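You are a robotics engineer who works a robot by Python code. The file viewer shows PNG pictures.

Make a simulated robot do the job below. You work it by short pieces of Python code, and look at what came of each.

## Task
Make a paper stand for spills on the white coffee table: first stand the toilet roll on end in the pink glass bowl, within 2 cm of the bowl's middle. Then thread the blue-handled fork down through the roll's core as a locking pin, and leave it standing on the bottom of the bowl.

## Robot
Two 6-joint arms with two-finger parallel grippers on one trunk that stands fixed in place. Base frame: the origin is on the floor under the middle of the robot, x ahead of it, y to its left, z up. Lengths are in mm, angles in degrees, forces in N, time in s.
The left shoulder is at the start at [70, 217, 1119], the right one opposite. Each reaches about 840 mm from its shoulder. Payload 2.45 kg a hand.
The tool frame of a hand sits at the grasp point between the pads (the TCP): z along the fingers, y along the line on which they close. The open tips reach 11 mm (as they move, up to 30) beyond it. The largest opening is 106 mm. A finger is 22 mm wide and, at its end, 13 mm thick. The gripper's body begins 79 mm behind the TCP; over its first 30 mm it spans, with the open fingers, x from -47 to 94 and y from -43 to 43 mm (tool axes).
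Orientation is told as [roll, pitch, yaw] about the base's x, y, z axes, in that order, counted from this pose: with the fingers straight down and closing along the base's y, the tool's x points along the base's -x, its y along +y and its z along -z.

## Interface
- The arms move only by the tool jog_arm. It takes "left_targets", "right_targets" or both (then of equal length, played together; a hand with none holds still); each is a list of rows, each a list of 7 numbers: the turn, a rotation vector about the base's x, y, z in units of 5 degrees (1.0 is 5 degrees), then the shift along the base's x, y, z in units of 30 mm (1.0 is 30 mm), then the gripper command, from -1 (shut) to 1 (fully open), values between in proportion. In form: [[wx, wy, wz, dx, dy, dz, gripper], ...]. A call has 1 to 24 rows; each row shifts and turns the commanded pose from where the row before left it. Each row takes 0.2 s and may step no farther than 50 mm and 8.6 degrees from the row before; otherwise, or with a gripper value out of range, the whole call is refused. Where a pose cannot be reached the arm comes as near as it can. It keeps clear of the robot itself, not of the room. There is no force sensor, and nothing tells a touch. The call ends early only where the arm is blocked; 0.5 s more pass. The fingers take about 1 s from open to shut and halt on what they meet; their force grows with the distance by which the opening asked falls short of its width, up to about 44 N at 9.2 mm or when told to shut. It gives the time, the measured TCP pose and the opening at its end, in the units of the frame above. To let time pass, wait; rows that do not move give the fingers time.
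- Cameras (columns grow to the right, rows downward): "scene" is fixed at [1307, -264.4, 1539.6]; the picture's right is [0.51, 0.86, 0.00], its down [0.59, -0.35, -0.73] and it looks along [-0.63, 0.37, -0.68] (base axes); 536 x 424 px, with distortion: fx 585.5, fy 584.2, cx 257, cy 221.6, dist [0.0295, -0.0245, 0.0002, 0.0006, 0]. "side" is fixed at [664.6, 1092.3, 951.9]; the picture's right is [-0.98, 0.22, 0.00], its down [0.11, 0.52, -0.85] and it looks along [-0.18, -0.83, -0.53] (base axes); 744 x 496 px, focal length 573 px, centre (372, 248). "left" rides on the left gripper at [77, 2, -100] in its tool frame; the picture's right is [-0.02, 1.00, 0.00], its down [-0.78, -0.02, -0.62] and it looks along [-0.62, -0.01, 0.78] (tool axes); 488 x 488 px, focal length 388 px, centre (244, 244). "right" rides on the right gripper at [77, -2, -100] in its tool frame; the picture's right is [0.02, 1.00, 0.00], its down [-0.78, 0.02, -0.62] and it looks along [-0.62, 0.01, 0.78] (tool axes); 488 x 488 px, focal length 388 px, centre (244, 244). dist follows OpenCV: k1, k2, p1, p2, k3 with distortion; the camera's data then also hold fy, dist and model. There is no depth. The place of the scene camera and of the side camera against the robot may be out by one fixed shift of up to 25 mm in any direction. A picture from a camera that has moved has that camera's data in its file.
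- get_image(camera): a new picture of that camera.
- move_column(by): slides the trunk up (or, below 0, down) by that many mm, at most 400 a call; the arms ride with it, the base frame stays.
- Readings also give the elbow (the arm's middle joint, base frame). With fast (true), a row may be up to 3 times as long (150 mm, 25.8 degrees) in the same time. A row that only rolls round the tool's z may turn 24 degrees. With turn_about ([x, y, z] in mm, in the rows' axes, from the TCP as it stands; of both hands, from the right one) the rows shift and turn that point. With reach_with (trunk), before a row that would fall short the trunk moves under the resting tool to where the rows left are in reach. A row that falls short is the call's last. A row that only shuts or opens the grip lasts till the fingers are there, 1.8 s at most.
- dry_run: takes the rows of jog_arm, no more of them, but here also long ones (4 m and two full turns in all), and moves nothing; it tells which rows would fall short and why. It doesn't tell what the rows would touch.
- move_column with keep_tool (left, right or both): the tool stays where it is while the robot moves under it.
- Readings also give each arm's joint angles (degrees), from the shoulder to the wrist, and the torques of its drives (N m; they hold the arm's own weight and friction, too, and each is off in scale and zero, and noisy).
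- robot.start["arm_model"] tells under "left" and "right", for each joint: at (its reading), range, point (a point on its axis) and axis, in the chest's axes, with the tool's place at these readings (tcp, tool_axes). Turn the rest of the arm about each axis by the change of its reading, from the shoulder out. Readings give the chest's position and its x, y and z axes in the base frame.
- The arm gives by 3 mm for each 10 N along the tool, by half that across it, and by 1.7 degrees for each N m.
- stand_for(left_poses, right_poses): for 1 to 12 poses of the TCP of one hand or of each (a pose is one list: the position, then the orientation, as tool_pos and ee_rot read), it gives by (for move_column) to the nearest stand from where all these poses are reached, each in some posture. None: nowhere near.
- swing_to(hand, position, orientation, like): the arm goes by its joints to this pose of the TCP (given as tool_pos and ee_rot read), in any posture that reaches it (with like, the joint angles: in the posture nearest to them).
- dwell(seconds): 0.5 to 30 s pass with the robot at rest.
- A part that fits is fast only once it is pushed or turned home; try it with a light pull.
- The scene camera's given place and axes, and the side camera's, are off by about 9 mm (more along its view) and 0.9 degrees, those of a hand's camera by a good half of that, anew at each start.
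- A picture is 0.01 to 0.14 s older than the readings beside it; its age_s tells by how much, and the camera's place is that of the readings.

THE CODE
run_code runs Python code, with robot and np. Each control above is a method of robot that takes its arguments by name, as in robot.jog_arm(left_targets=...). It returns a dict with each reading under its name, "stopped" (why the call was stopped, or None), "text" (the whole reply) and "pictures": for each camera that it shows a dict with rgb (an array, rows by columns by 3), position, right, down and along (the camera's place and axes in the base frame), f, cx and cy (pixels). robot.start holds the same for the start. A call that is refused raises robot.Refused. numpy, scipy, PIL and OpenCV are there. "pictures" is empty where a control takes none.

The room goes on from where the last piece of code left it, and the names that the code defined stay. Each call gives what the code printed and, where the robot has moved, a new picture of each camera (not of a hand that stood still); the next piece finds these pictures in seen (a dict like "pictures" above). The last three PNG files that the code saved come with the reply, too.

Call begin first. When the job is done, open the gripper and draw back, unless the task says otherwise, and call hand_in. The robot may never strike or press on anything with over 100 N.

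Request:
begin()

```text
The code runs in /workdir/runs/start0.
time: 0.0
left_tool_pos: [376.9, 474.7, 725.3]
left_ee_rot: [0.0, 0.1, 0.1]
left_opening: 106.0
left_joint angles: [-27.7, 87.2, 0.0, 102.5, 80.9, -63.6, 13.9]
left_joint torques: [10.9, 8.02, 0.34, 0.79, 0.07, -0.01, 0.01]
left_elbow: [91.2, 514.5, 1090.8]
right_tool_pos: [640.2, -214.5, 773.1]
right_ee_rot: [-0.1, 0.0, -0.1]
right_opening: 105.8
right_joint angles: [50.0, 0.0, 0.0, 52.9, 0.0, -102.8, 0.0]
right_joint torques: [18.33, 1.17, -2.36, 8.72, -0.18, 0.0, 0.21]
right_elbow: [316.0, -216.2, 949.6]
trunk travel left (down, up): [-592.0, 348.0]
chest position: [4.5, 1.3, 1118.3]
chest axes: [[1.0, 0.0, -0.003], [0.0, 1.0, -0.0013], [0.003, 0.0013, 1.0]]
at 0 s; pictures: scene, right, left, side
```

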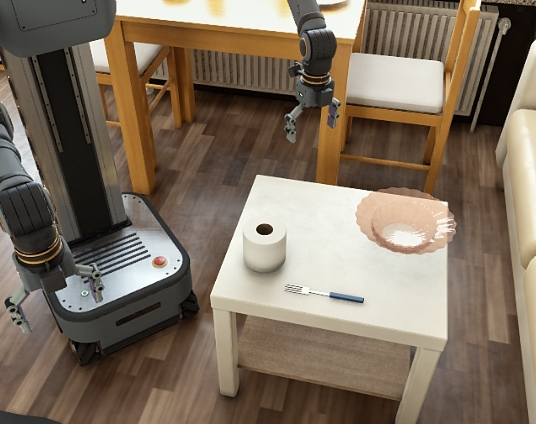

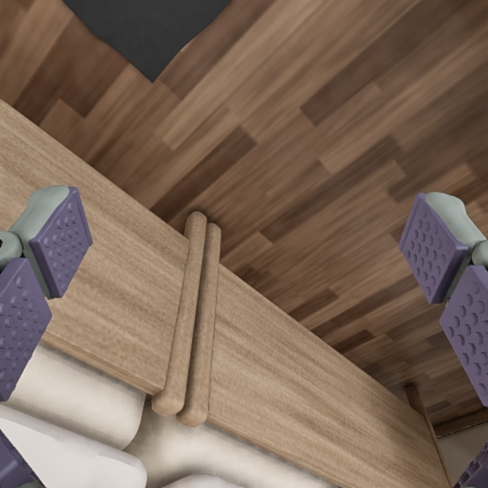

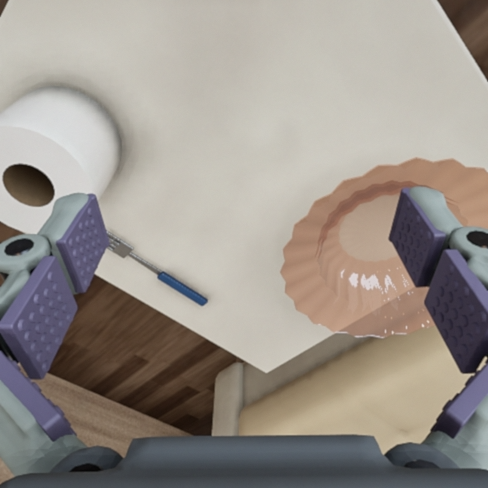

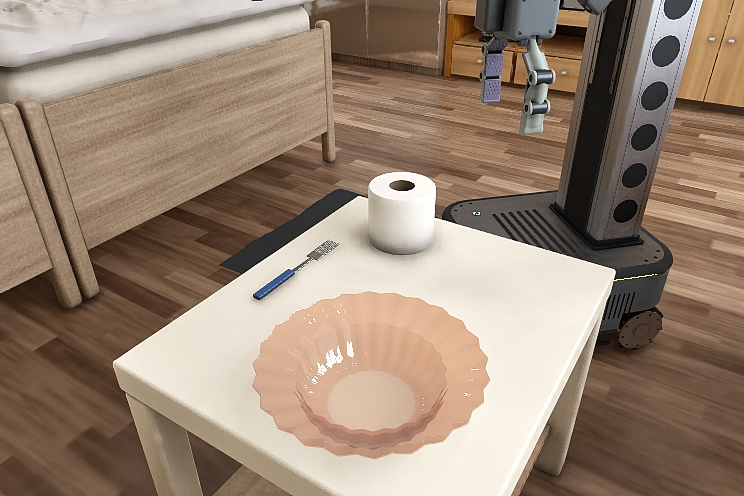

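```python
import numpy as np, cv2
from PIL import Image
s=robot.start
for k,v in s.items():
    if k not in('pictures','text'): print(k,v)
for k,p in s['pictures'].items():
    print(k,{a:b for a,b in p.items() if a!='rgb'})
def up(p,name,box=None,sc=3):
    im=Image.fromarray(p['rgb'] if isinstance(p,dict) else p)
    if box: im=im.crop(box)
    im=im.resize((int(im.width*sc),int(im.height*sc)),Image.BICUBIC); im.save(name)
P0=s['pictures']
up(P0['scene'],'a.png',(200,160,470,360),4)
up(P0['side'],'b.png',(100,160,630,480),2.4)
up(P0['left'],'c.png',None,2)
```

```text
stopped None
time 0.0
left_tool_pos [376.9, 474.7, 725.3]
left_ee_rot [0.0, 0.1, 0.1]
left_opening 106.0
left_joint angles [-27.7, 87.2, 0.0, 102.5, 80.9, -63.6, 13.9]
left_joint torques [10.9, 8.02, 0.34, 0.79, 0.07, -0.01, 0.01]
left_elbow [91.2, 514.5, 1090.8]
right_tool_pos [640.2, -214.5, 773.1]
right_ee_rot [-0.1, 0.0, -0.1]
right_opening 105.8
right_joint angles [50.0, 0.0, 0.0, 52.9, 0.0, -102.8, 0.0]
right_joint torques [18.33, 1.17, -2.36, 8.72, -0.18, 0.0, 0.21]
right_elbow [316.0, -216.2, 949.6]
trunk travel left (down, up) [-592.0, 348.0]
chest position [4.5, 1.3, 1118.3]
chest axes [[1.0, 0.0, -0.003], [0.0, 1.0, -0.0013], [0.003, 0.0013, 1.0]]
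arm_model {'left': {'at': [-27.7, 87.21, 0.0, 102.48, 80.85, -63.57, 13.93], 'range': [[-66.0, 170.0], [-23.0, 147.0], [0.0, 0.0], [2.0, 144.0], [-164.0, 164.0], [-115.0, 55.0], [-172.0, 172.0]], 'point': [[66.6, 146.2, 0.8], [66.6, 215.3, 0.9], [64.6, 304.4, -2.8], [86.2, 512.5, -25.2], [181.0, 519.2, -75.0], [371.9, 472.0, -171.9], [372.1, 472.1, -226.9]], 'axis': [[0.0, -1.0, -0.0013], [0.8868, 0.0006, -0.4622], [0.0, 0.0, 0.0], [-0.4617, -0.0475, -0.8858], [-0.8707, 0.2152, 0.4423], [-0.2409, -0.9706, -0.0019], [-0.0036, -0.0011, 1.0]], 'slides': [False, False, False, False, False, False, False], 'tcp': [372.7, 472.2, -388.9], 'tool_axes': [[-1.0, 0.0002, -0.0036], [0.0001, 1.0, 0.0011], [0.0036, 0.0011, -1.0]]}, 'right': {'at': [49.98, 0.03, 0.0, 52.94, 0.03, -102.81, -0.01], 'range': [[-66.0, 170.0], [-23.0, 147.0], [0.0, 0.0], [2.0, 144.0], [-164.0, 164.0], [-115.0, 55.0], [-172.0, 172.0]], 'point': [[66.6, -149.1, 0.5], [66.6, -218.1, 0.4], [135.2, -218.1, -56.8], [314.1, -218.0, -167.6], [421.3, -218.1, -173.0], [634.8, -218.2, -123.4], [635.1, -218.1, -178.4]], 'axis': [[0.0, -1.0, -0.0013], [-0.6407, 0.001, -0.7677], [0.0, 0.0, 0.0], [-0.0004, -1.0, -0.001], [0.974, -0.0006, 0.2266], [-0.0003, -1.0, -0.0015], [0.0049, 0.0015, -1.0]], 'slides': [False, False, False, False, False, False, False], 'tcp': [635.9, -217.9, -340.4], 'tool_axes': [[-1.0, 0.0, -0.0049], [0.0, 1.0, 0.0015], [0.0049, 0.0015, -1.0]]}}
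scene {'position': array([1307. , -264.4, 1539.6]), 'right': array([0.5107, 0.8597, 0.    ]), 'down': array([ 0.5884, -0.3495, -0.7291]), 'along': array([-0.6269,  0.3724, -0.6844]), 'f': 585.5, 'cx': 257.0, 'cy': 221.6, 'fy': 584.2, 'dist': array([ 0.0295, -0.0245,  0.0002,  0.0006,  0.    ]), 'model': 'radial', 'age_s': 0.105}
right {'position': array([ 563.1, -217.4,  875.5]), 'right': array([-2.190e-02,  9.998e-01,  8.000e-04]), 'down': array([0.7838, 0.0167, 0.6208]), 'along': array([ 0.6206,  0.0141, -0.784 ]), 'f': 387.6, 'cx': 244.0, 'cy': 244.0, 'age_s': 0.099}
left {'position': array([300.8, 475.3, 826.4]), 'right': array([ 0.0234,  0.9998, -0.0017]), 'down': array([ 0.7844, -0.0173,  0.62  ]), 'along': array([ 0.6198, -0.0158, -0.7846]), 'f': 387.6, 'cx': 244.0, 'cy': 244.0, 'age_s': 0.091}
side {'position': array([ 664.6, 1092.3,  951.9]), 'right': array([-0.9763,  0.2165,  0.    ]), 'down': array([ 0.1147,  0.5171, -0.8482]), 'along': array([-0.1837, -0.8281, -0.5297]), 'f': 573.2, 'cx': 372.0, 'cy': 248.0, 'age_s': 0.102}
at 0 s; pictures: a.png, b.png, c.png
```

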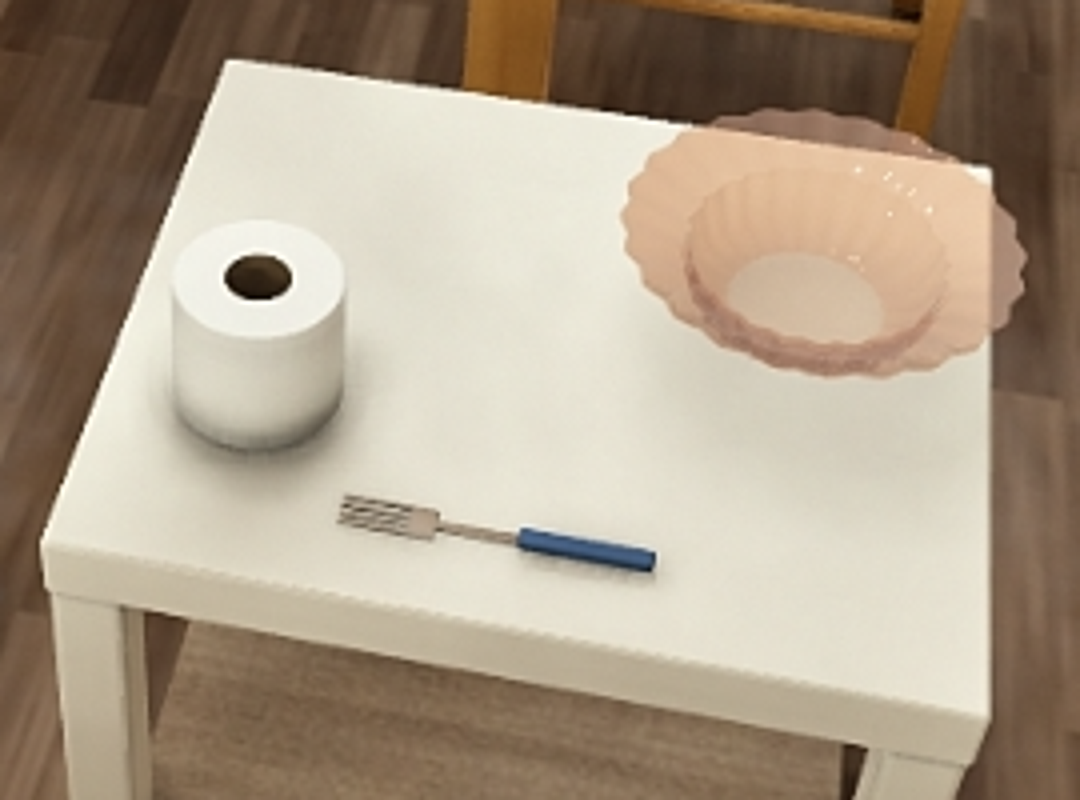

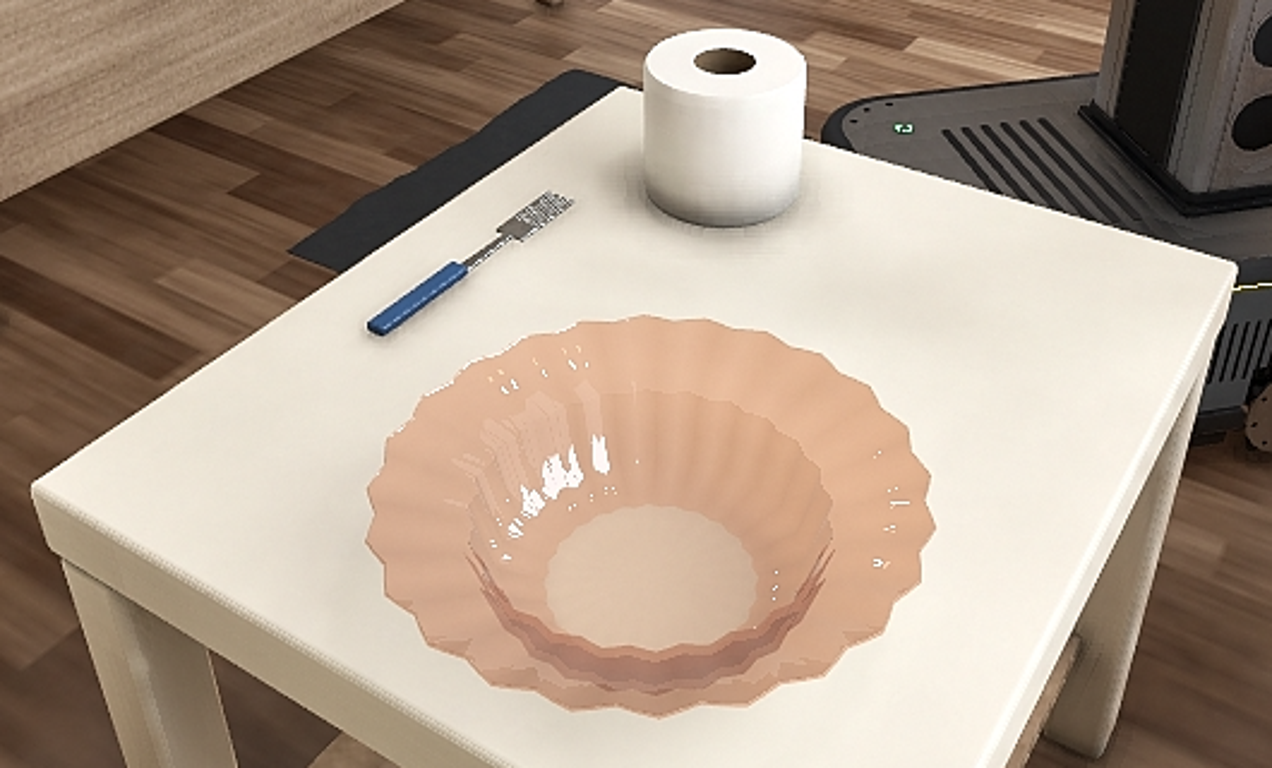

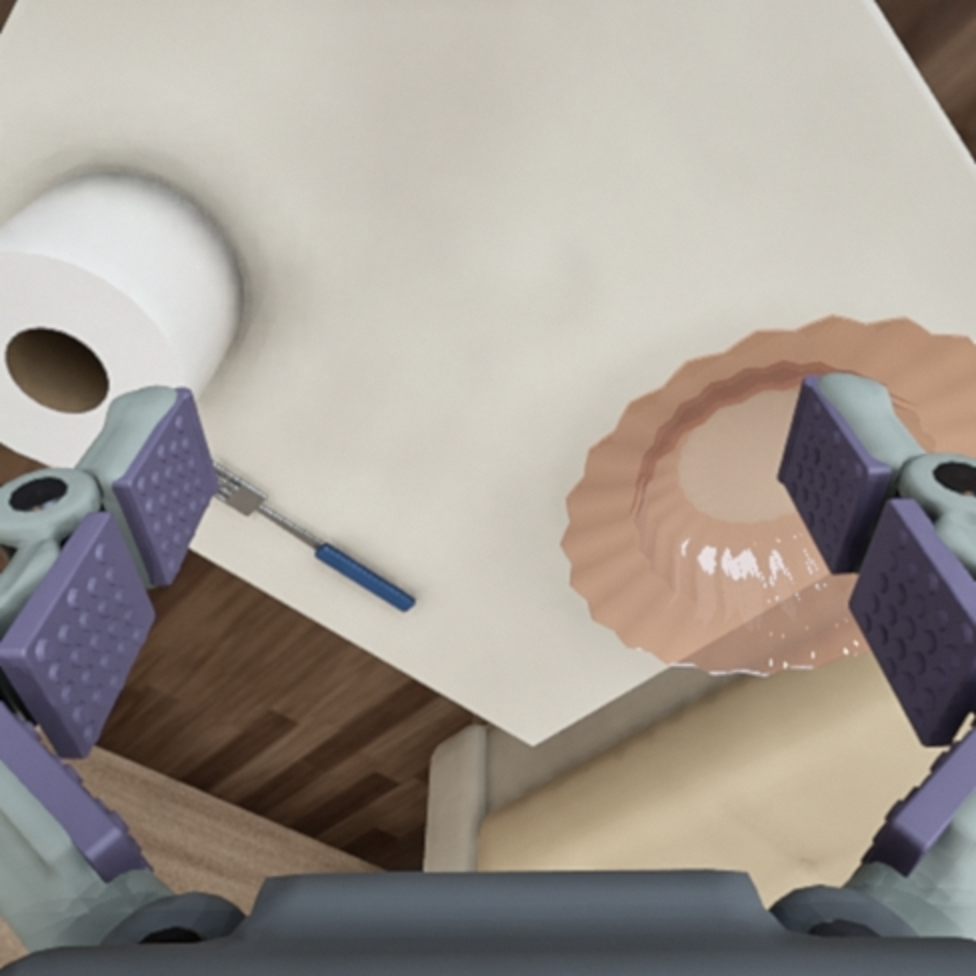

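```python
def ray(p,uv):
    u,v=uv
    if 'dist' in p:
        K=np.array([[p['f'],0,p['cx']],[0,p['fy'],p['cy']],[0,0,1]])
        x,y=cv2.undistortPoints(np.array([[[u,v]]],float),K,np.array(p['dist'],float))[0,0]
    else: x,y=(u-p['cx'])/p['f'],(v-p['cy'])/p['f']
    d=np.array(p['along'])+x*np.array(p['right'])+y*np.array(p['down'])
    return np.array(p['position'],float),d/np.linalg.norm(d)
def proj(p,X):
    X=np.atleast_2d(np.array(X,float))-p['position']
    z=X@p['along']; x=X@p['right']/z; y=X@p['down']/z
    if 'dist' in p:
        k1,k2,p1,p2,k3=p['dist']; r2=x*x+y*y; g=1+k1*r2+k2*r2*r2+k3*r2**3
        x,y=x*g+2*p1*x*y+p2*(r2+2*x*x),y*g+p1*(r2+2*y*y)+2*p2*x*y
    return np.stack([p['cx']+p['f']*x,p['cy']+p.get('fy',p['f'])*y],-1).squeeze()
def tri(*obs):
    A=np.zeros((3,3));b=np.zeros(3);rs=[ray(p,uv) for p,uv in obs]
    for o,d in rs:
        M=np.eye(3)-np.outer(d,d);A+=M;b+=M@o
    X=np.linalg.solve(A,b)
    return X.round(1),[round(float(np.linalg.norm(np.cross(X-o,d))),1) for o,d in rs]
def onz(p,uv,z):
    o,d=ray(p,uv); return (o+d*(z-o[2])/d[2]).round(1)
sc=lambda u,v:(P0['scene'],(200+u/4,160+v/4))
sd=lambda u,v:(P0['side'],(100+u/2.4,160+v/2.4))
lf=lambda u,v:(P0['left'],(u/2,v/2))
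print('corner far',tri(sc(990,716),sd(32,487),lf(534,744)))
print('c2',tri(sc(42,541),sd(622,86)))
print('c3',tri(sc(228,60),sd(1237,264)))
print('hole',tri(sc(258,277),sd(725,61),lf(57,370)))
print('handle end',tri(sc(654,561),sd(375,327),lf(410,603)))
print('handle start',tri(sc(519,538),sd(459,267),lf(321,551)))
print('tines',tri(sc(341,509),sd(563,197)))
print('bowl bottom',tri(sc(804,300),sd(652,580),lf(755,455)))
```

```text
corner far (array([862. , 499.5, 452.7]), [6.1, 5.3, 3.3])
c2 (array([470.3, 102.8, 443.6]), [0.8, 0.8])
c3 (array([122.9, 439. , 439.1]), [0.0, 0.0])
hole (array([441.5, 286.9, 550.4]), [13.8, 5.1, 15.7])
handle end (array([682.7, 407.9, 458.8]), [8.3, 3.1, 7.1])
handle start (array([629.1, 353. , 458.7]), [11.5, 4.1, 11.3])
tines (array([545.3, 269.4, 447.4]), [2.1, 2.1])
bowl bottom (array([562.3, 627.2, 455.5]), [9.5, 9.7, 8.8])
at 0 s; pictures: none, as the robot has not moved
```

```python
from scipy.spatial.transform import Rotation as Rot
S=P0['scene'];D=P0['side']
print('dining corner',onz(S,(354,40),750),'left corner',onz(S,(112,18),750),'leg',onz(S,(146,194),0))
print('chair seat',onz(S,(443,115),450),onz(S,(346,105),450), 'chair leg',onz(S,(428,192),100))
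print('sofa',onz(S,(505,140),450),onz(S,(515,260),450))
print('bed leg',onz(D,(329,160),0),onz(D,(88,296),0),onz(D,(68,306),0))
print('bed post top',tri((D,(30,103)),(P0['right'],(167,403))),tri((D,(8,108)),(P0['right'],(194,415))))
R0=np.array([[-1,0,0],[0,1,0],[0,0,-1.]])
def Rm(rpy): return Rot.from_euler('xyz',rpy,degrees=True).as_matrix()@R0
def rpy(R): return Rot.from_matrix(R@R0.T).as_euler('xyz',degrees=True)
for pose in ([562,627,540,0,0,0],[533,603,540,0,0,-50],[533,603,640,0,0,-50],[562,627,640,0,-20,40],[562,627,640,0,-45,40],[441,287,540,0,0,0],[660,385,455,0,0,45],[660,385,455,0,0,-135],[660,385,455,0,30,45]):
    try:
        r=robot.stand_for(left_poses=[pose]); print(pose,r['text'])
    except Exception as e: print(pose,e)
up(S,'a.png',None,2)
```

```text
dining corner [ 58.6 807.8 750. ] left corner [-445.3  251.1  750. ] leg [-472.9  271.     0. ]
chair seat [ 177.  1133.4  450. ] [-40.3 892.5 450. ] chair leg [ 177.8 1159.4  100. ]
sofa [ 384.7 1199.   450. ] [764.2 816.6 450. ]
bed leg [  359.4 -1108.8     0. ] [1155.2 -321.2    0. ] [1199.2 -285.     0. ]
bed post top (array([1148.6, -327.3,  543.9]), [3.5, 3.5]) (array([1181. , -285.8,  547.2]), [2.7, 2.7])
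[562, 627, 540, 0, 0, 0] by: None
[533, 603, 540, 0, 0, -50] by: None
[533, 603, 640, 0, 0, -50] by: None
[562, 627, 640, 0, -20, 40] by: -200.0
[562, 627, 640, 0, -45, 40] by: -200.0
[441, 287, 540, 0, 0, 0] by: -100.0
[660, 385, 455, 0, 0, 45] by: None
[660, 385, 455, 0, 0, -135] by: None
[660, 385, 455, 0, 30, 45] by: None
at 0 s; pictures: scene, side, a.png
```

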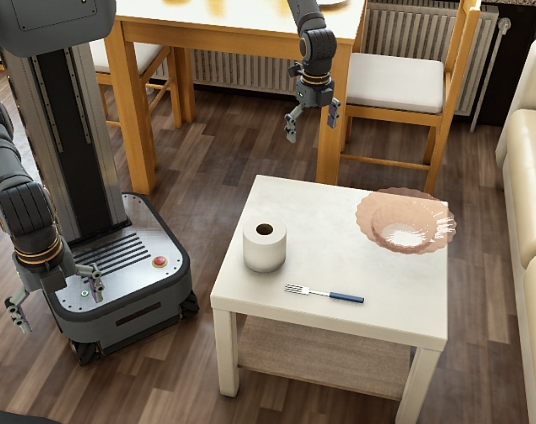

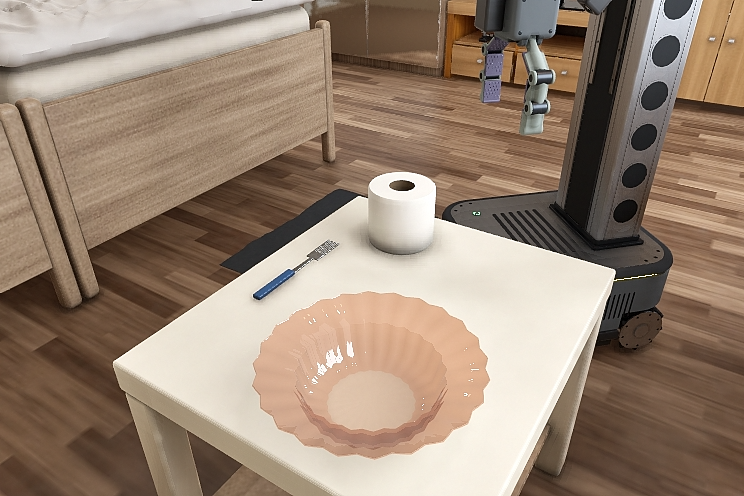

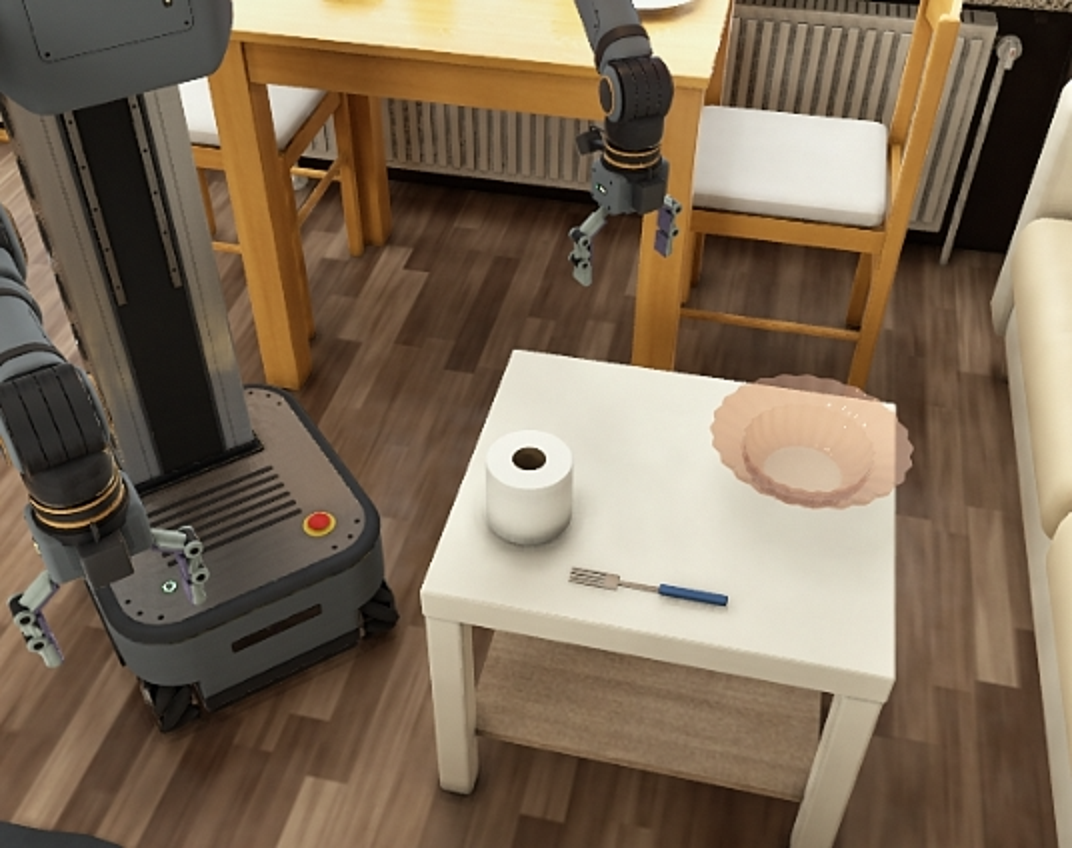

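```python
from scipy.optimize import least_squares
AM=s['arm_model']
def fk(q,hand='left',full=False):
    m=AM[hand]; R=np.eye(3); t=np.zeros(3); pts=[]
    for i in range(7):
        pts.append(R@np.array(m['point'][i])+t)
        if i==2: continue
        a=np.array(m['axis'][i]);a=a/np.linalg.norm(a); p=np.array(m['point'][i])
        Ri=Rot.from_rotvec(a*np.radians(q[i]-m['at'][i])).as_matrix()
        t=R@(p-Ri@p)+t; R=R@Ri
    tcp=R@np.array(m['tcp'])+t; T=R@np.array(m['tool_axes']).T
    return (tcp,T,np.array(pts)) if full else (tcp,T)
IDX=[0,1,3,4,5,6]
def ik(pos,R,chz,q0,hand='left'):
    rg=np.array(AM[hand]['range'])[IDX]; c=np.array([4.5,1.3,chz])
    def f(x):
        q=np.zeros(7);q[IDX]=x; p,T=fk(q,hand)
        return np.r_[p+c-pos,Rot.from_matrix(T@R.T).as_rotvec()*300]
    x0=np.clip(np.array(q0,float)[IDX],rg[:,0]+.1,rg[:,1]-.1)
    r=least_squares(f,x0,bounds=(rg[:,0],rg[:,1]),max_nfev=60)
    q=np.zeros(7);q[IDX]=r.x
    return q.round(1),round(float(np.linalg.norm(r.fun)),1)
q=np.array(s['left_joint angles'])
for e in (2,10,20,30,45,60):
    qq=q.copy();qq[3]=e;_,_,pts=fk(qq,'left',True); print(e,np.linalg.norm(pts[5]-pts[1]).round(1))
print(fk(q,'left',True))
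ST={'r':s}
def upd(r):
    ST['r']=r
    if r.get('stopped'): print('STOPPED',r['stopped'])
    return r
def cur(hand='left'):
    r=ST['r']; return np.array(r[hand+'_tool_pos'],float),Rm(r[hand+'_ee_rot'])
def show(hand='left'):
    r=ST['r']; print('t',r['time'],'pos',r[hand+'_tool_pos'],'rot',r[hand+'_ee_rot'],'open',r[hand+'_opening'],'q',r[hand+'_joint angles'],'tq',r[hand+'_joint torques'],'elb',r[hand+'_elbow'],'chest',r['chest position'])
GR={'left':1.0,'right':1.0}
def rows_to(p0,Ra,p1,Rb,g,step=30,astep=6):
    rv=Rot.from_matrix(Rb@Ra.T).as_rotvec(degrees=True); d=np.array(p1,float)-p0
    n=max(1,int(np.ceil(max(np.linalg.norm(d)/step,np.linalg.norm(rv)/astep))))
    return [list(map(float,np.r_[rv/n/5,d/n/30,g]))]*n
def go(pos=None,R=None,g=None,hand='left',step=30,astep=6,dry=False,quiet=False):
    p0,Ra=cur(hand)
    if pos is None: pos=p0
    if R is None: R=Ra
    if g is None: g=GR[hand]
    rows=rows_to(p0,Ra,pos,R,g,step,astep)
    if dry:
        r=robot.dry_run(**{hand+'_targets':rows[:24]}); print(r['text']); return r
    GR[hand]=g
    for i in range(0,len(rows),24):
        r=upd(robot.jog_arm(**{hand+'_targets':rows[i:i+24]}))
        if r.get('stopped'): break
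    if not quiet: show(hand)
    return r
def pic(c): return robot.get_image(camera=c)['pictures'][c]
go([400,440,700],Rm([0,0,-30]),dry=True)
```

```text
2 620.8
10 622.7
20 620.7
30 614.1
45 595.4
60 566.6
(array([ 372.52174378,  471.87999641, -388.92898017]), array([[-1.00000208e+00,  4.65902544e-04,  2.92048585e-03],
       [ 5.62386832e-04,  1.00000049e+00,  1.50884028e-04],
       [-2.92061885e-03,  1.51884337e-04, -1.00000281e+00]]), array([[  66.6       ,  146.2       ,    0.8       ],
       [  66.6       ,  215.3       ,    0.9       ],
       [  64.59281296,  304.39926465,   -2.81379038],
       [  86.17602849,  512.49753699,  -25.24599613],
       [ 180.97838775,  519.16013925,  -75.04652233],
       [ 371.86923317,  471.88596038, -171.92839447],
       [ 372.03185363,  471.9337593 , -226.92858783]]))
every row is in reach
at 0 s; pictures: scene, side
```

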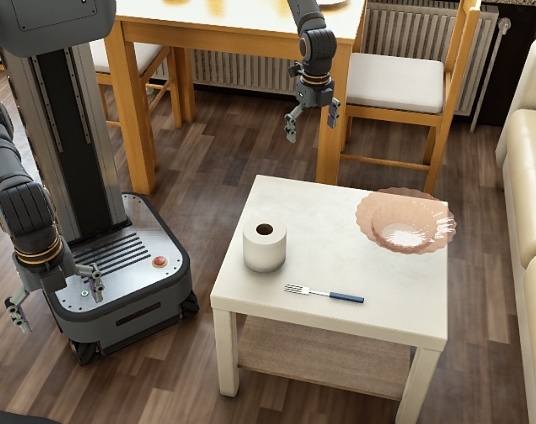

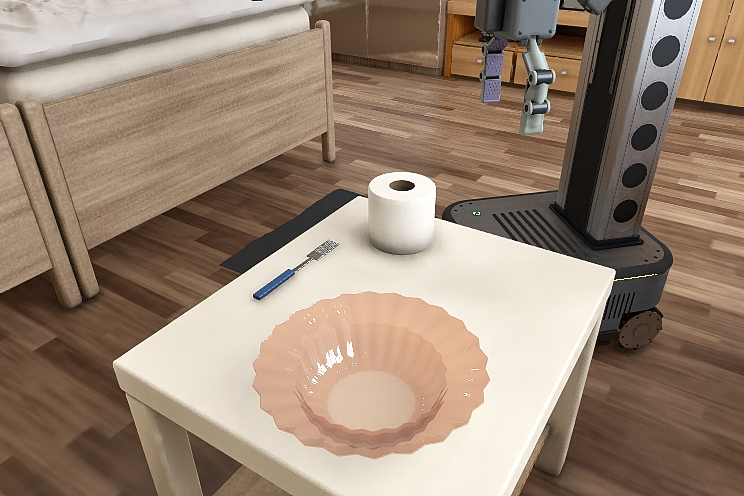

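```python
V={'v0':P0['left']}
upd(robot.move_column(by=-150,keep_tool='left')); show(); show('right')
go([420,290,700],Rm([0,0,0])); V['v1']=pic('left')
go([560,350,660],Rm([0,0,0])); V['v2']=pic('left')
up(V['v1'],'a.png',None,2);up(V['v2'],'b.png',None,2)
```

```text
t 0.8 pos [376.4, 474.5, 725.0] rot [0.0, 0.2, 0.1] open 106.0 q [-29.3, 89.5, 0.0, 102.5, 82.7, -61.6, 14.2] tq [11.7, 8.06, 0.43, 0.12, 0.08, 0.02, 0.0] elb [94.2, 512.4, 1101.3] chest [3.1, 1.4, 1117.4]
t 0.8 pos [639.6, -216.8, 773.2] rot [-0.1, 0.1, -0.1] open 105.8 q [50.0, 0.0, 0.0, 52.6, -0.1, -102.7, 0.0] tq [17.42, 1.43, -2.03, 7.67, -0.2, 0.1, 0.25] elb [316.0, -216.2, 949.6] chest [3.1, 1.4, 1117.4]
t 3.3 pos [419.3, 288.9, 701.4] rot [0.0, 0.2, 0.1] open 106.0 q [1.3, 19.5, 0.0, 109.7, 20.8, -109.8, 6.9] tq [12.22, 3.07, 0.46, 8.87, 0.14, 0.03, 0.03] elb [108.9, 318.4, 835.5] chest [3.3, 0.8, 1116.2]
t 5.1 pos [559.9, 350.7, 663.6] rot [-0.1, -0.1, 0.0] open 106.0 q [29.3, 16.8, 0.0, 64.8, 14.8, -94.7, -7.1] tq [21.69, 3.23, 0.17, 9.72, 0.0, 0.11, 0.04] elb [234.9, 301.3, 882.9] chest [3.8, 0.9, 1116.2]
at 5 s; pictures: scene, left, side, a.png, b.png
```

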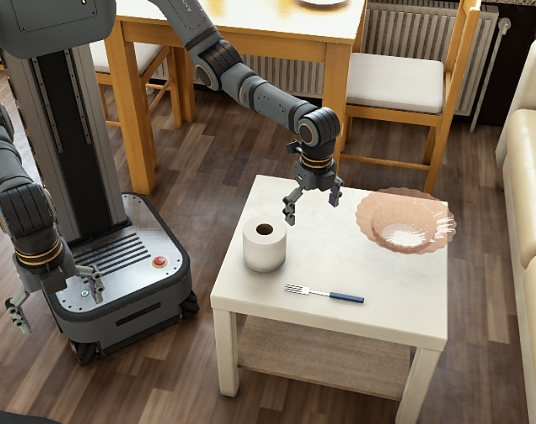

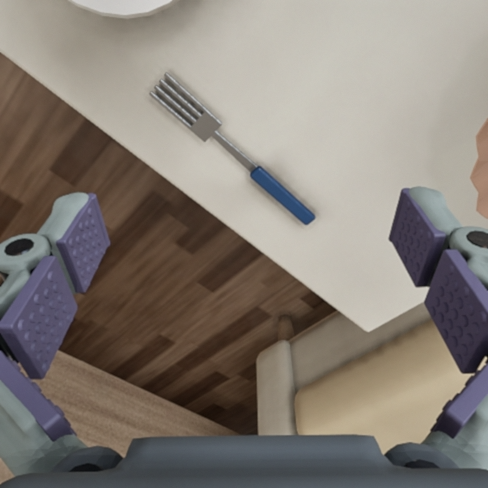

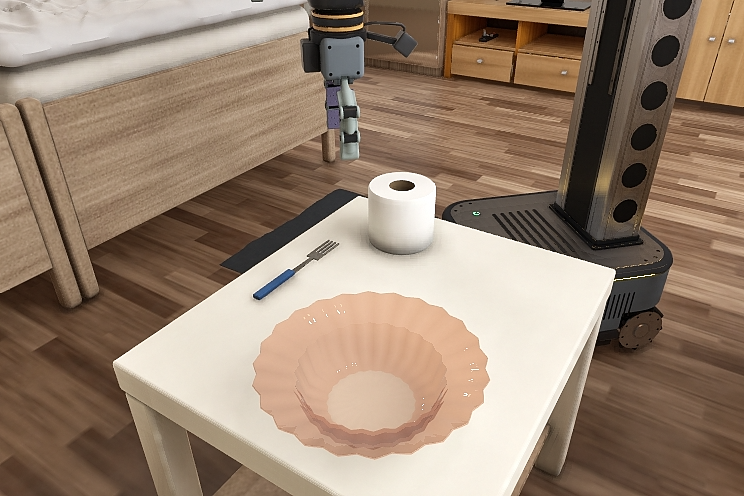

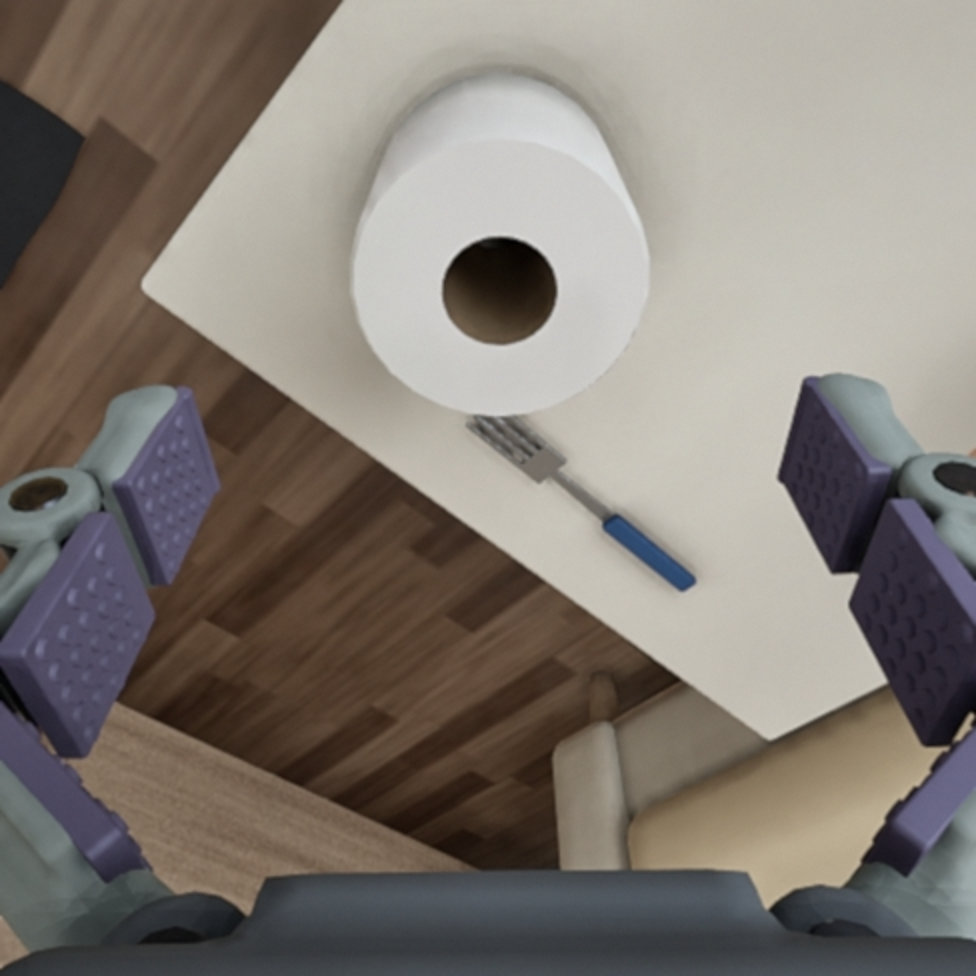

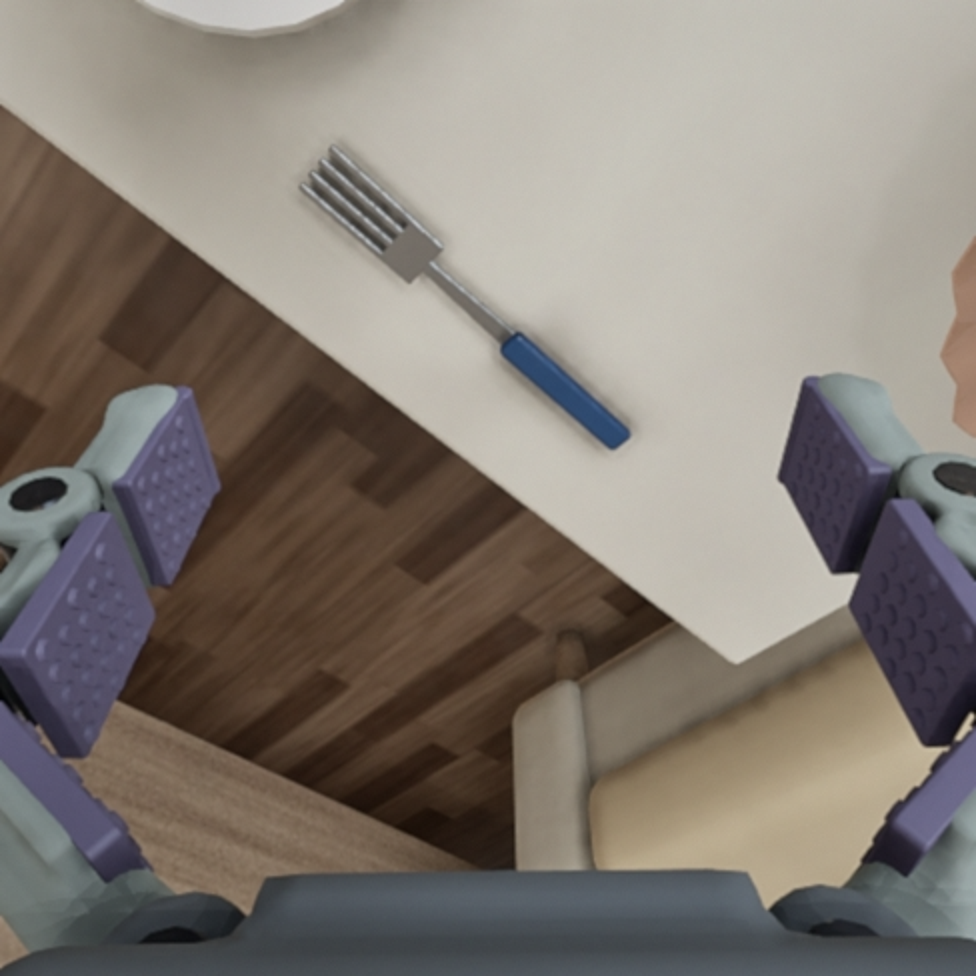

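```python
r=upd(robot.move_column(by=-150,keep_tool='left')); print(r['text'])
```

```text
time: 7.6
left_tool_pos: [560.2, 350.5, 663.8]
left_ee_rot: [-0.1, -0.2, 0.0]
left_opening: 106.0
left_joint angles: [33.8, 20.1, 0.0, 79.3, 18.2, -113.3, -4.0]
left_joint torques: [22.67, 2.81, 0.44, 8.39, 0.02, 0.1, -0.01]
left_elbow: [248.9, 320.2, 777.4]
left hand out of reach, approached as far as the arm can: row 1
right_tool_pos: [640.4, -216.8, 648.4]
right_ee_rot: [-0.1, 0.0, -0.1]
right_opening: 105.8
right_joint angles: [49.8, 0.0, 0.0, 53.0, -0.1, -102.7, 0.0]
right_joint torques: [17.47, 2.25, -2.9, 8.21, -0.2, 0.13, 0.04]
right_elbow: [314.7, -216.9, 823.0]
trunk travel left (down, up): [-464.0, 476.0]
chest position: [3.3, -0.3, 993.2]
chest axes: [[1.0, 0.0, -0.0037], [0.0, 1.0, -0.0005], [0.0037, 0.0005, 1.0]]
at 8 s; pictures: scene, right, side
```

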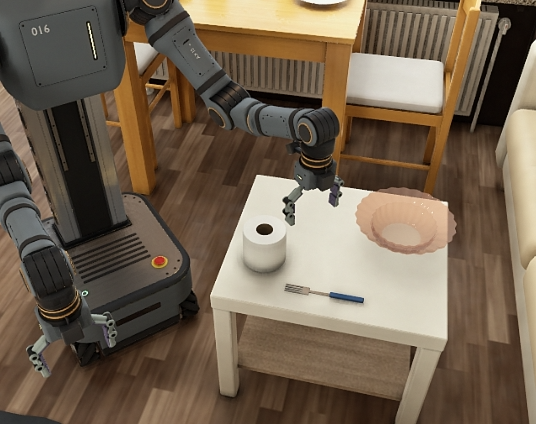

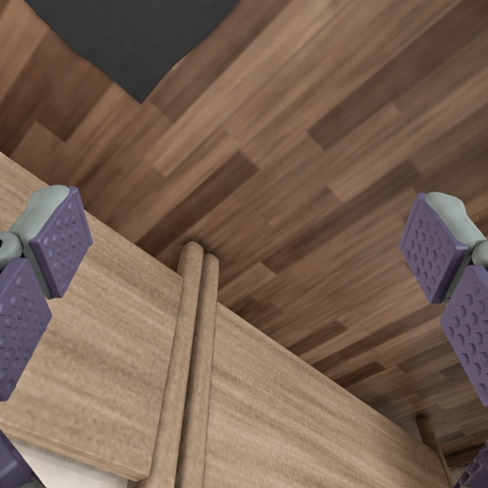

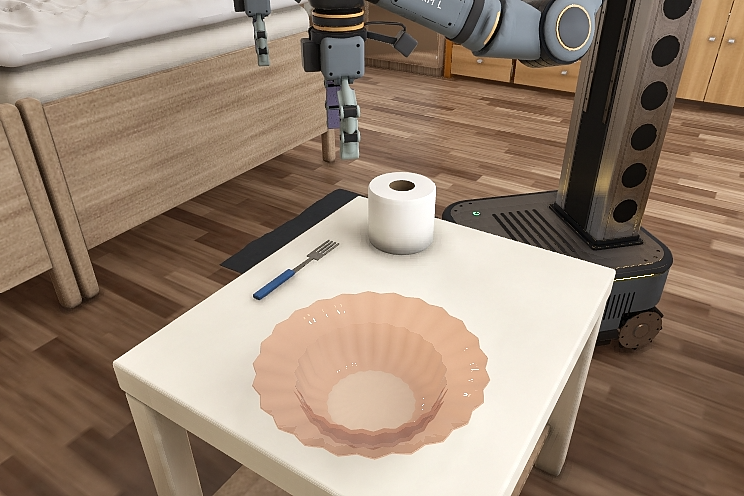

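```python
q=np.array(ST['r']['left_joint angles'])
for pos,o in (([500,560,680],[0,-10,45]),([540,540,660],[0,-10,80]),([560,400,660],[0,-10,-60]),([470,340,660],[0,-5,-60])):
    print(pos,o,ik(np.array(pos),Rm(o),993,q))
go([500,560,680],Rm([0,-10,45])); V['v3']=pic('left')
go([540,540,660],Rm([0,-10,80])); V['v4']=pic('left')
up(V['v3'],'a.png',None,2);up(V['v4'],'b.png',None,2)
```

```text
[500, 560, 680] [0, -10, 45] (array([ 21.3,  52.7,   0. ,  77.2,  44. , -95.2,  33.6]), 0.0)
[540, 540, 660] [0, -10, 80] (array([ 35.3,  38. ,   0. ,  64.1,  22.1, -99.5,  62.1]), 0.0)
[560, 400, 660] [0, -10, -60] (array([  32.4,   31.3,    0. ,   73.9,   37.2, -104.7,  -66. ]), 0.0)
[470, 340, 660] [0, -5, -60] (array([  13.7,   33.9,    0. ,  103.6,   41. , -111.8,  -50. ]), 0.0)
t 10.4 pos [500.5, 559.8, 678.9] rot [0.0, -10.1, 45.0] open 106.0 q [20.6, 53.5, 0.0, 78.3, 44.8, -94.8, 34.4] tq [16.14, 9.06, 0.42, 6.62, 0.02, 0.21, 0.04] elb [159.3, 455.0, 836.8] chest [3.7, 1.6, 994.2]
t 12.0 pos [538.9, 539.7, 659.8] rot [-0.2, -9.9, 79.9] open 106.0 q [34.5, 38.6, 0.0, 65.9, 23.1, -100.0, 62.7] tq [20.41, 6.49, 0.3, 8.23, -0.13, 0.13, 0.04] elb [225.3, 404.8, 819.8] chest [4.2, 1.3, 994.2]
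at 12 s; pictures: scene, left, side, a.png, b.png
```

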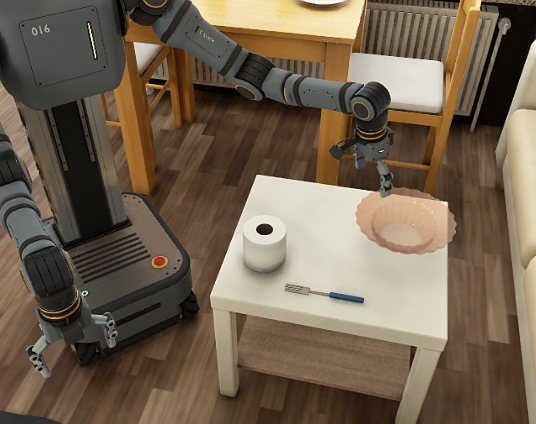

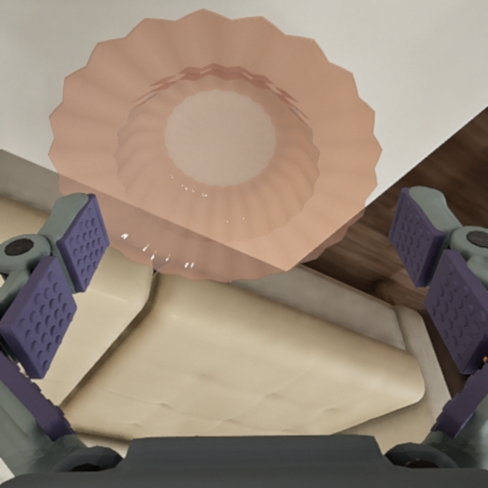

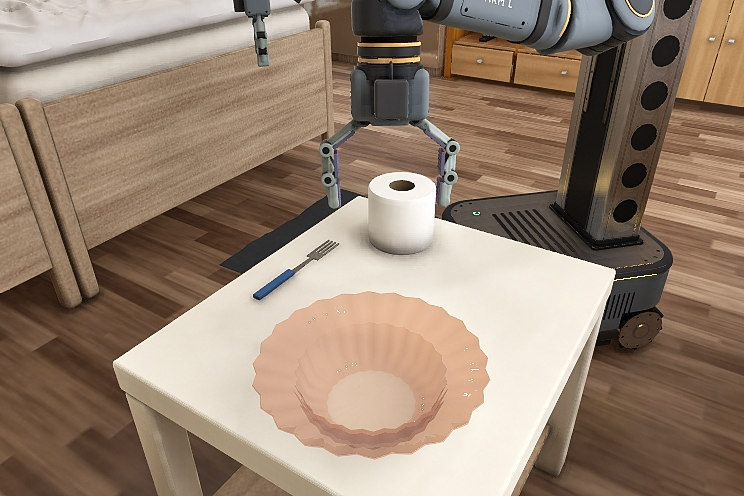

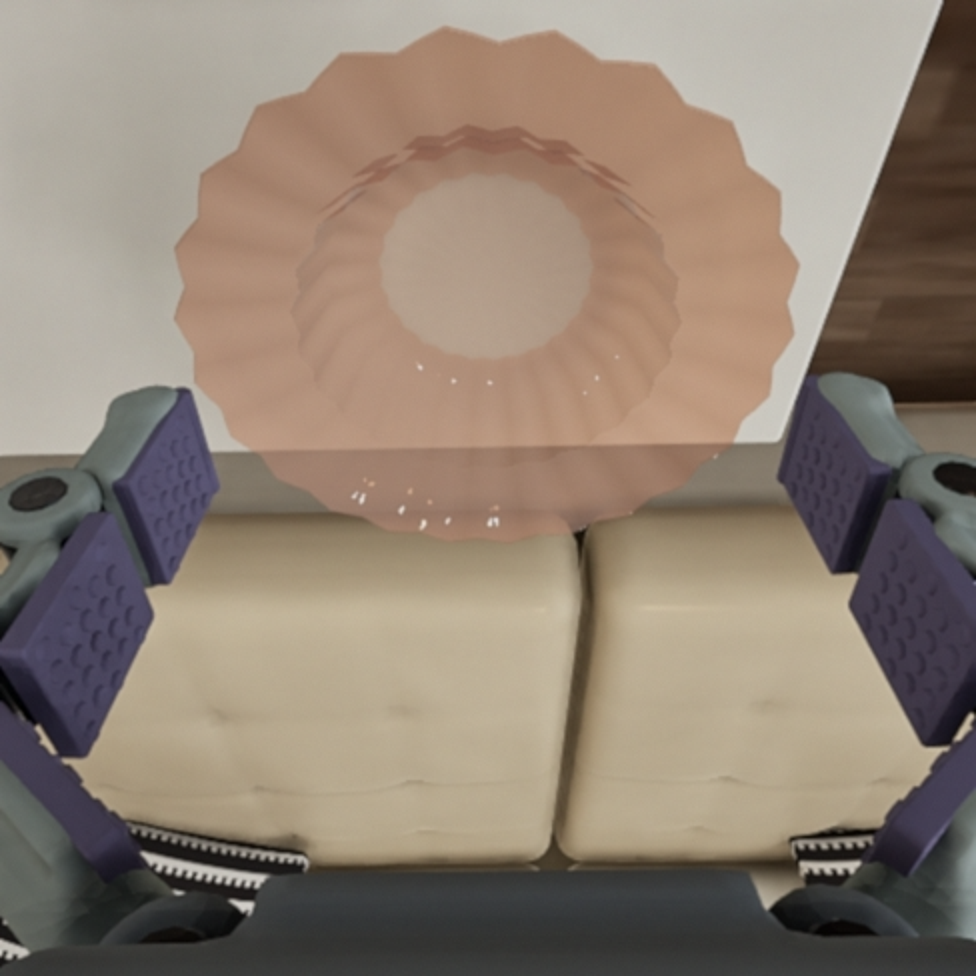

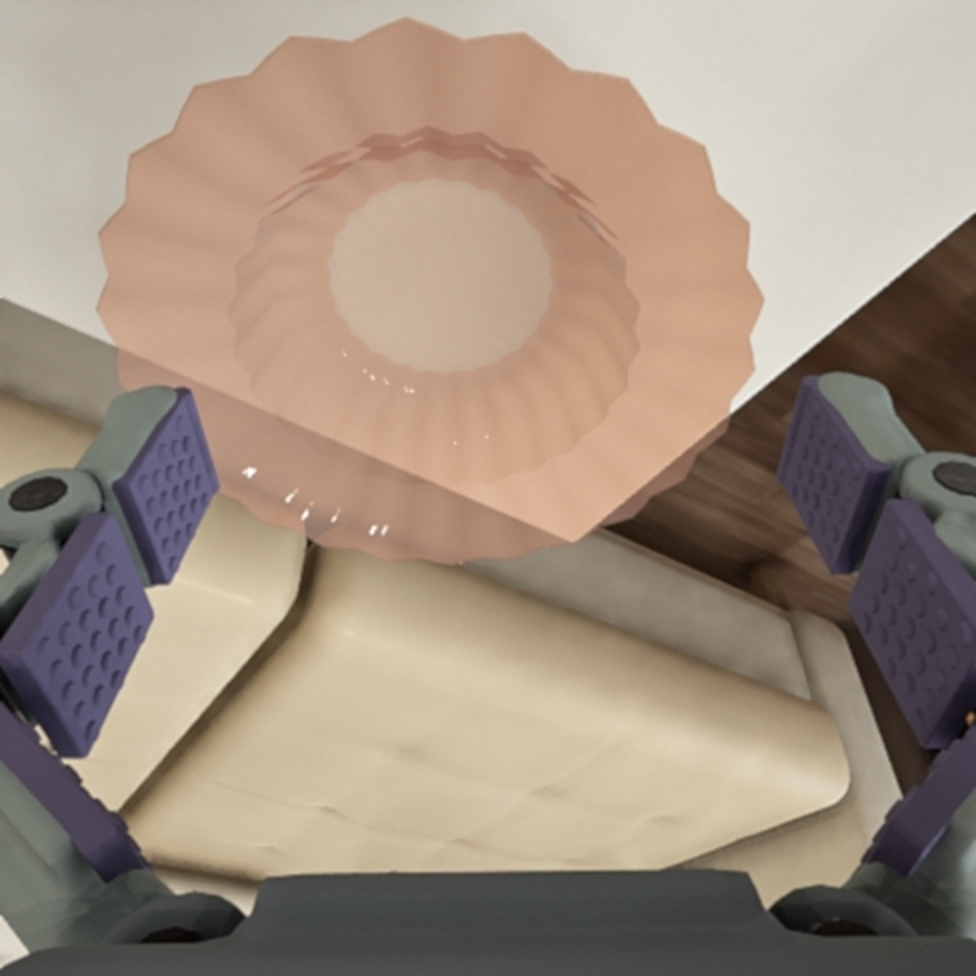

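```python
go([600,420,650],Rm([0,-5,-60]),astep=8); V['v5']=pic('left')
q=np.array(ST['r']['left_joint angles'])
print(ik(np.array([470,350,650]),Rm([0,0,-100]),993,q))
print(ik(np.array([490,350,640]),Rm([10,0,-100]),993,q))
print(ik(np.array([490,350,640]),Rm([-10,0,-100]),993,q))
up(V['v5'],'a.png',None,2)
```

```text
t 16.0 pos [601.6, 418.7, 649.9] rot [0.1, -5.0, -60.0] open 106.0 q [44.7, 25.6, 0.0, 56.1, 23.2, -101.4, -73.3] tq [25.26, 3.64, 0.45, 9.5, 0.1, 0.0, 0.07] elb [282.3, 348.1, 824.1] chest [3.5, 0.6, 994.1]
(array([  15.1,   30.3,    0. ,  101.3,   32.6, -114.8,  -93.7]), 0.0)
(array([  10.3,   33.9,    0. ,  103.6,   36.6, -101.7,  -91.7]), 0.0)
(array([  23.2,   23.2,    0. ,   85.4,   21.6, -115. , -102.2]), 32.1)
at 16 s; pictures: scene, left, side, a.png
```

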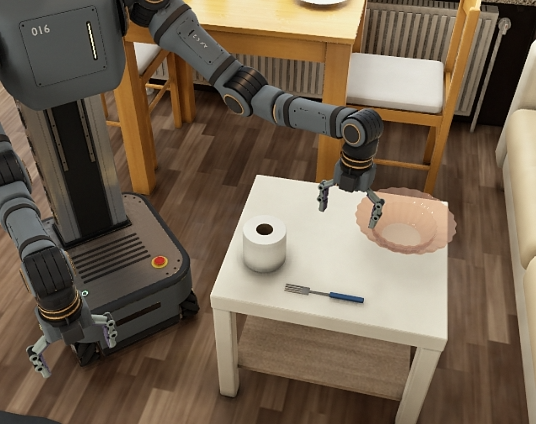

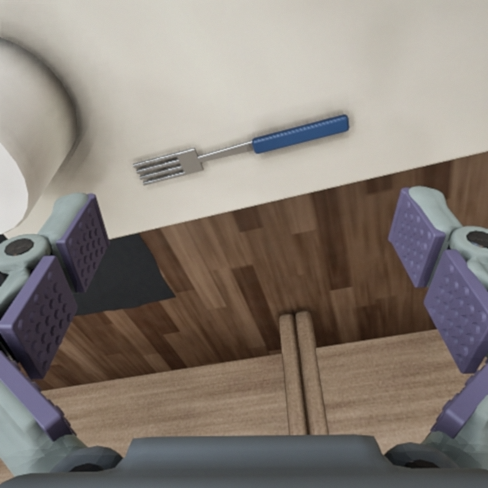

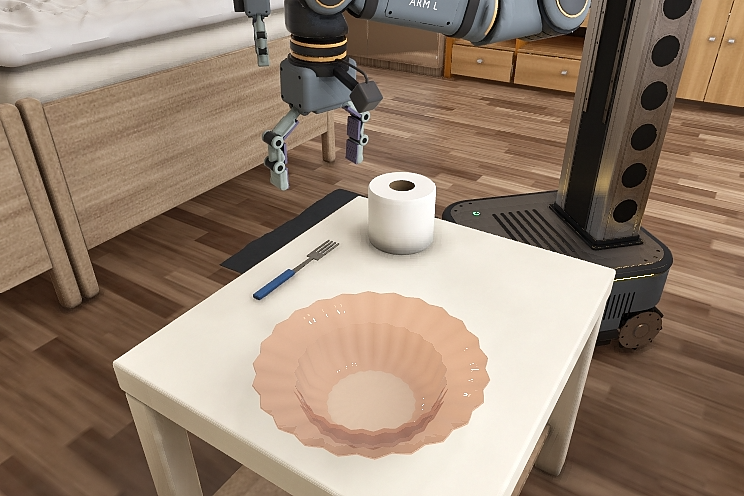

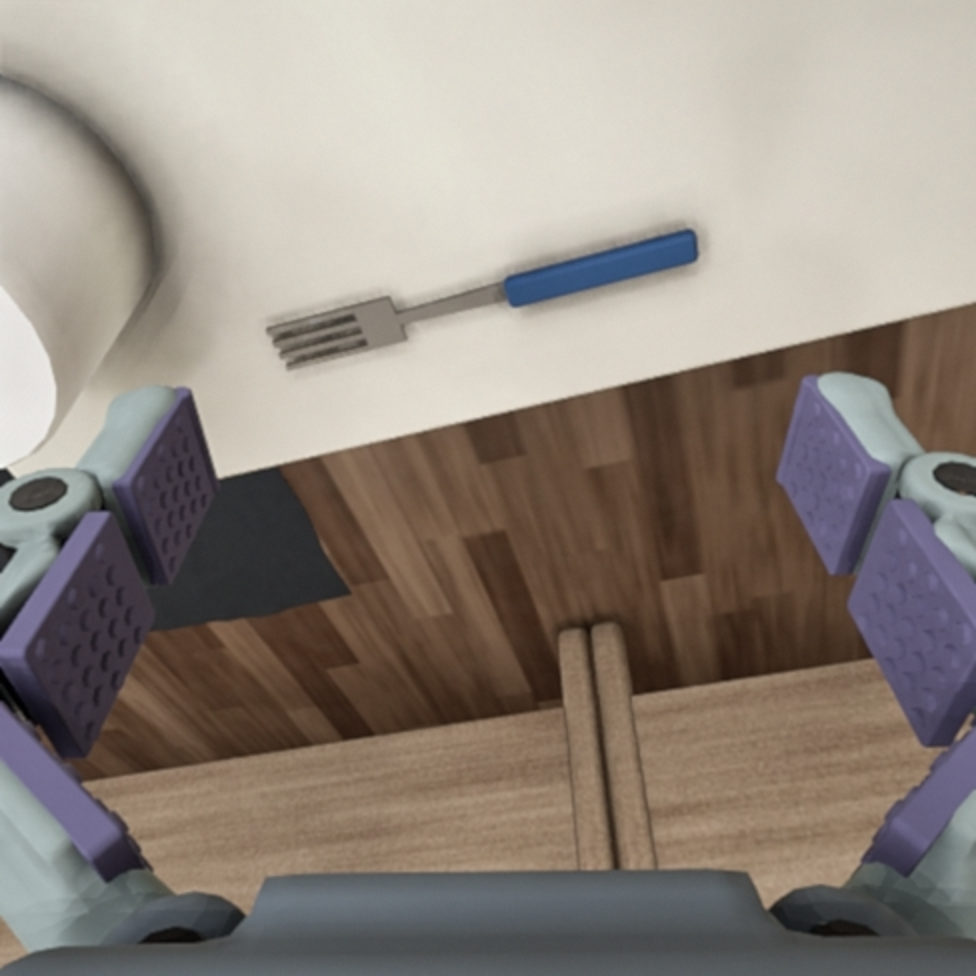

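```python
go([490,350,650],Rm([8,0,-110]),astep=8); V['v6']=pic('left')
go([460,300,640],Rm([0,-5,-45]),astep=8); V['v7']=pic('left')
up(V['v6'],'a.png',None,2);up(V['v7'],'b.png',None,2)
```

```text
t 18.0 pos [486.9, 350.5, 649.8] rot [8.1, 0.0, -110.2] open 106.0 q [12.3, 34.9, 0.0, 103.3, 39.2, -105.0, -101.4] tq [16.71, 4.93, 0.55, 7.28, 0.1, 0.12, -0.02] elb [151.8, 389.0, 763.1] chest [3.6, 0.9, 994.2]
t 20.4 pos [460.1, 299.5, 642.2] rot [0.1, -4.9, -44.7] open 106.0 q [10.3, 25.4, 0.0, 109.0, 31.4, -113.1, -34.5] tq [16.28, 3.4, 0.41, 7.82, 0.16, 0.07, -0.05] elb [149.7, 342.3, 734.2] chest [3.5, 0.7, 994.2]
at 20 s; pictures: scene, left, side, a.png, b.png
```

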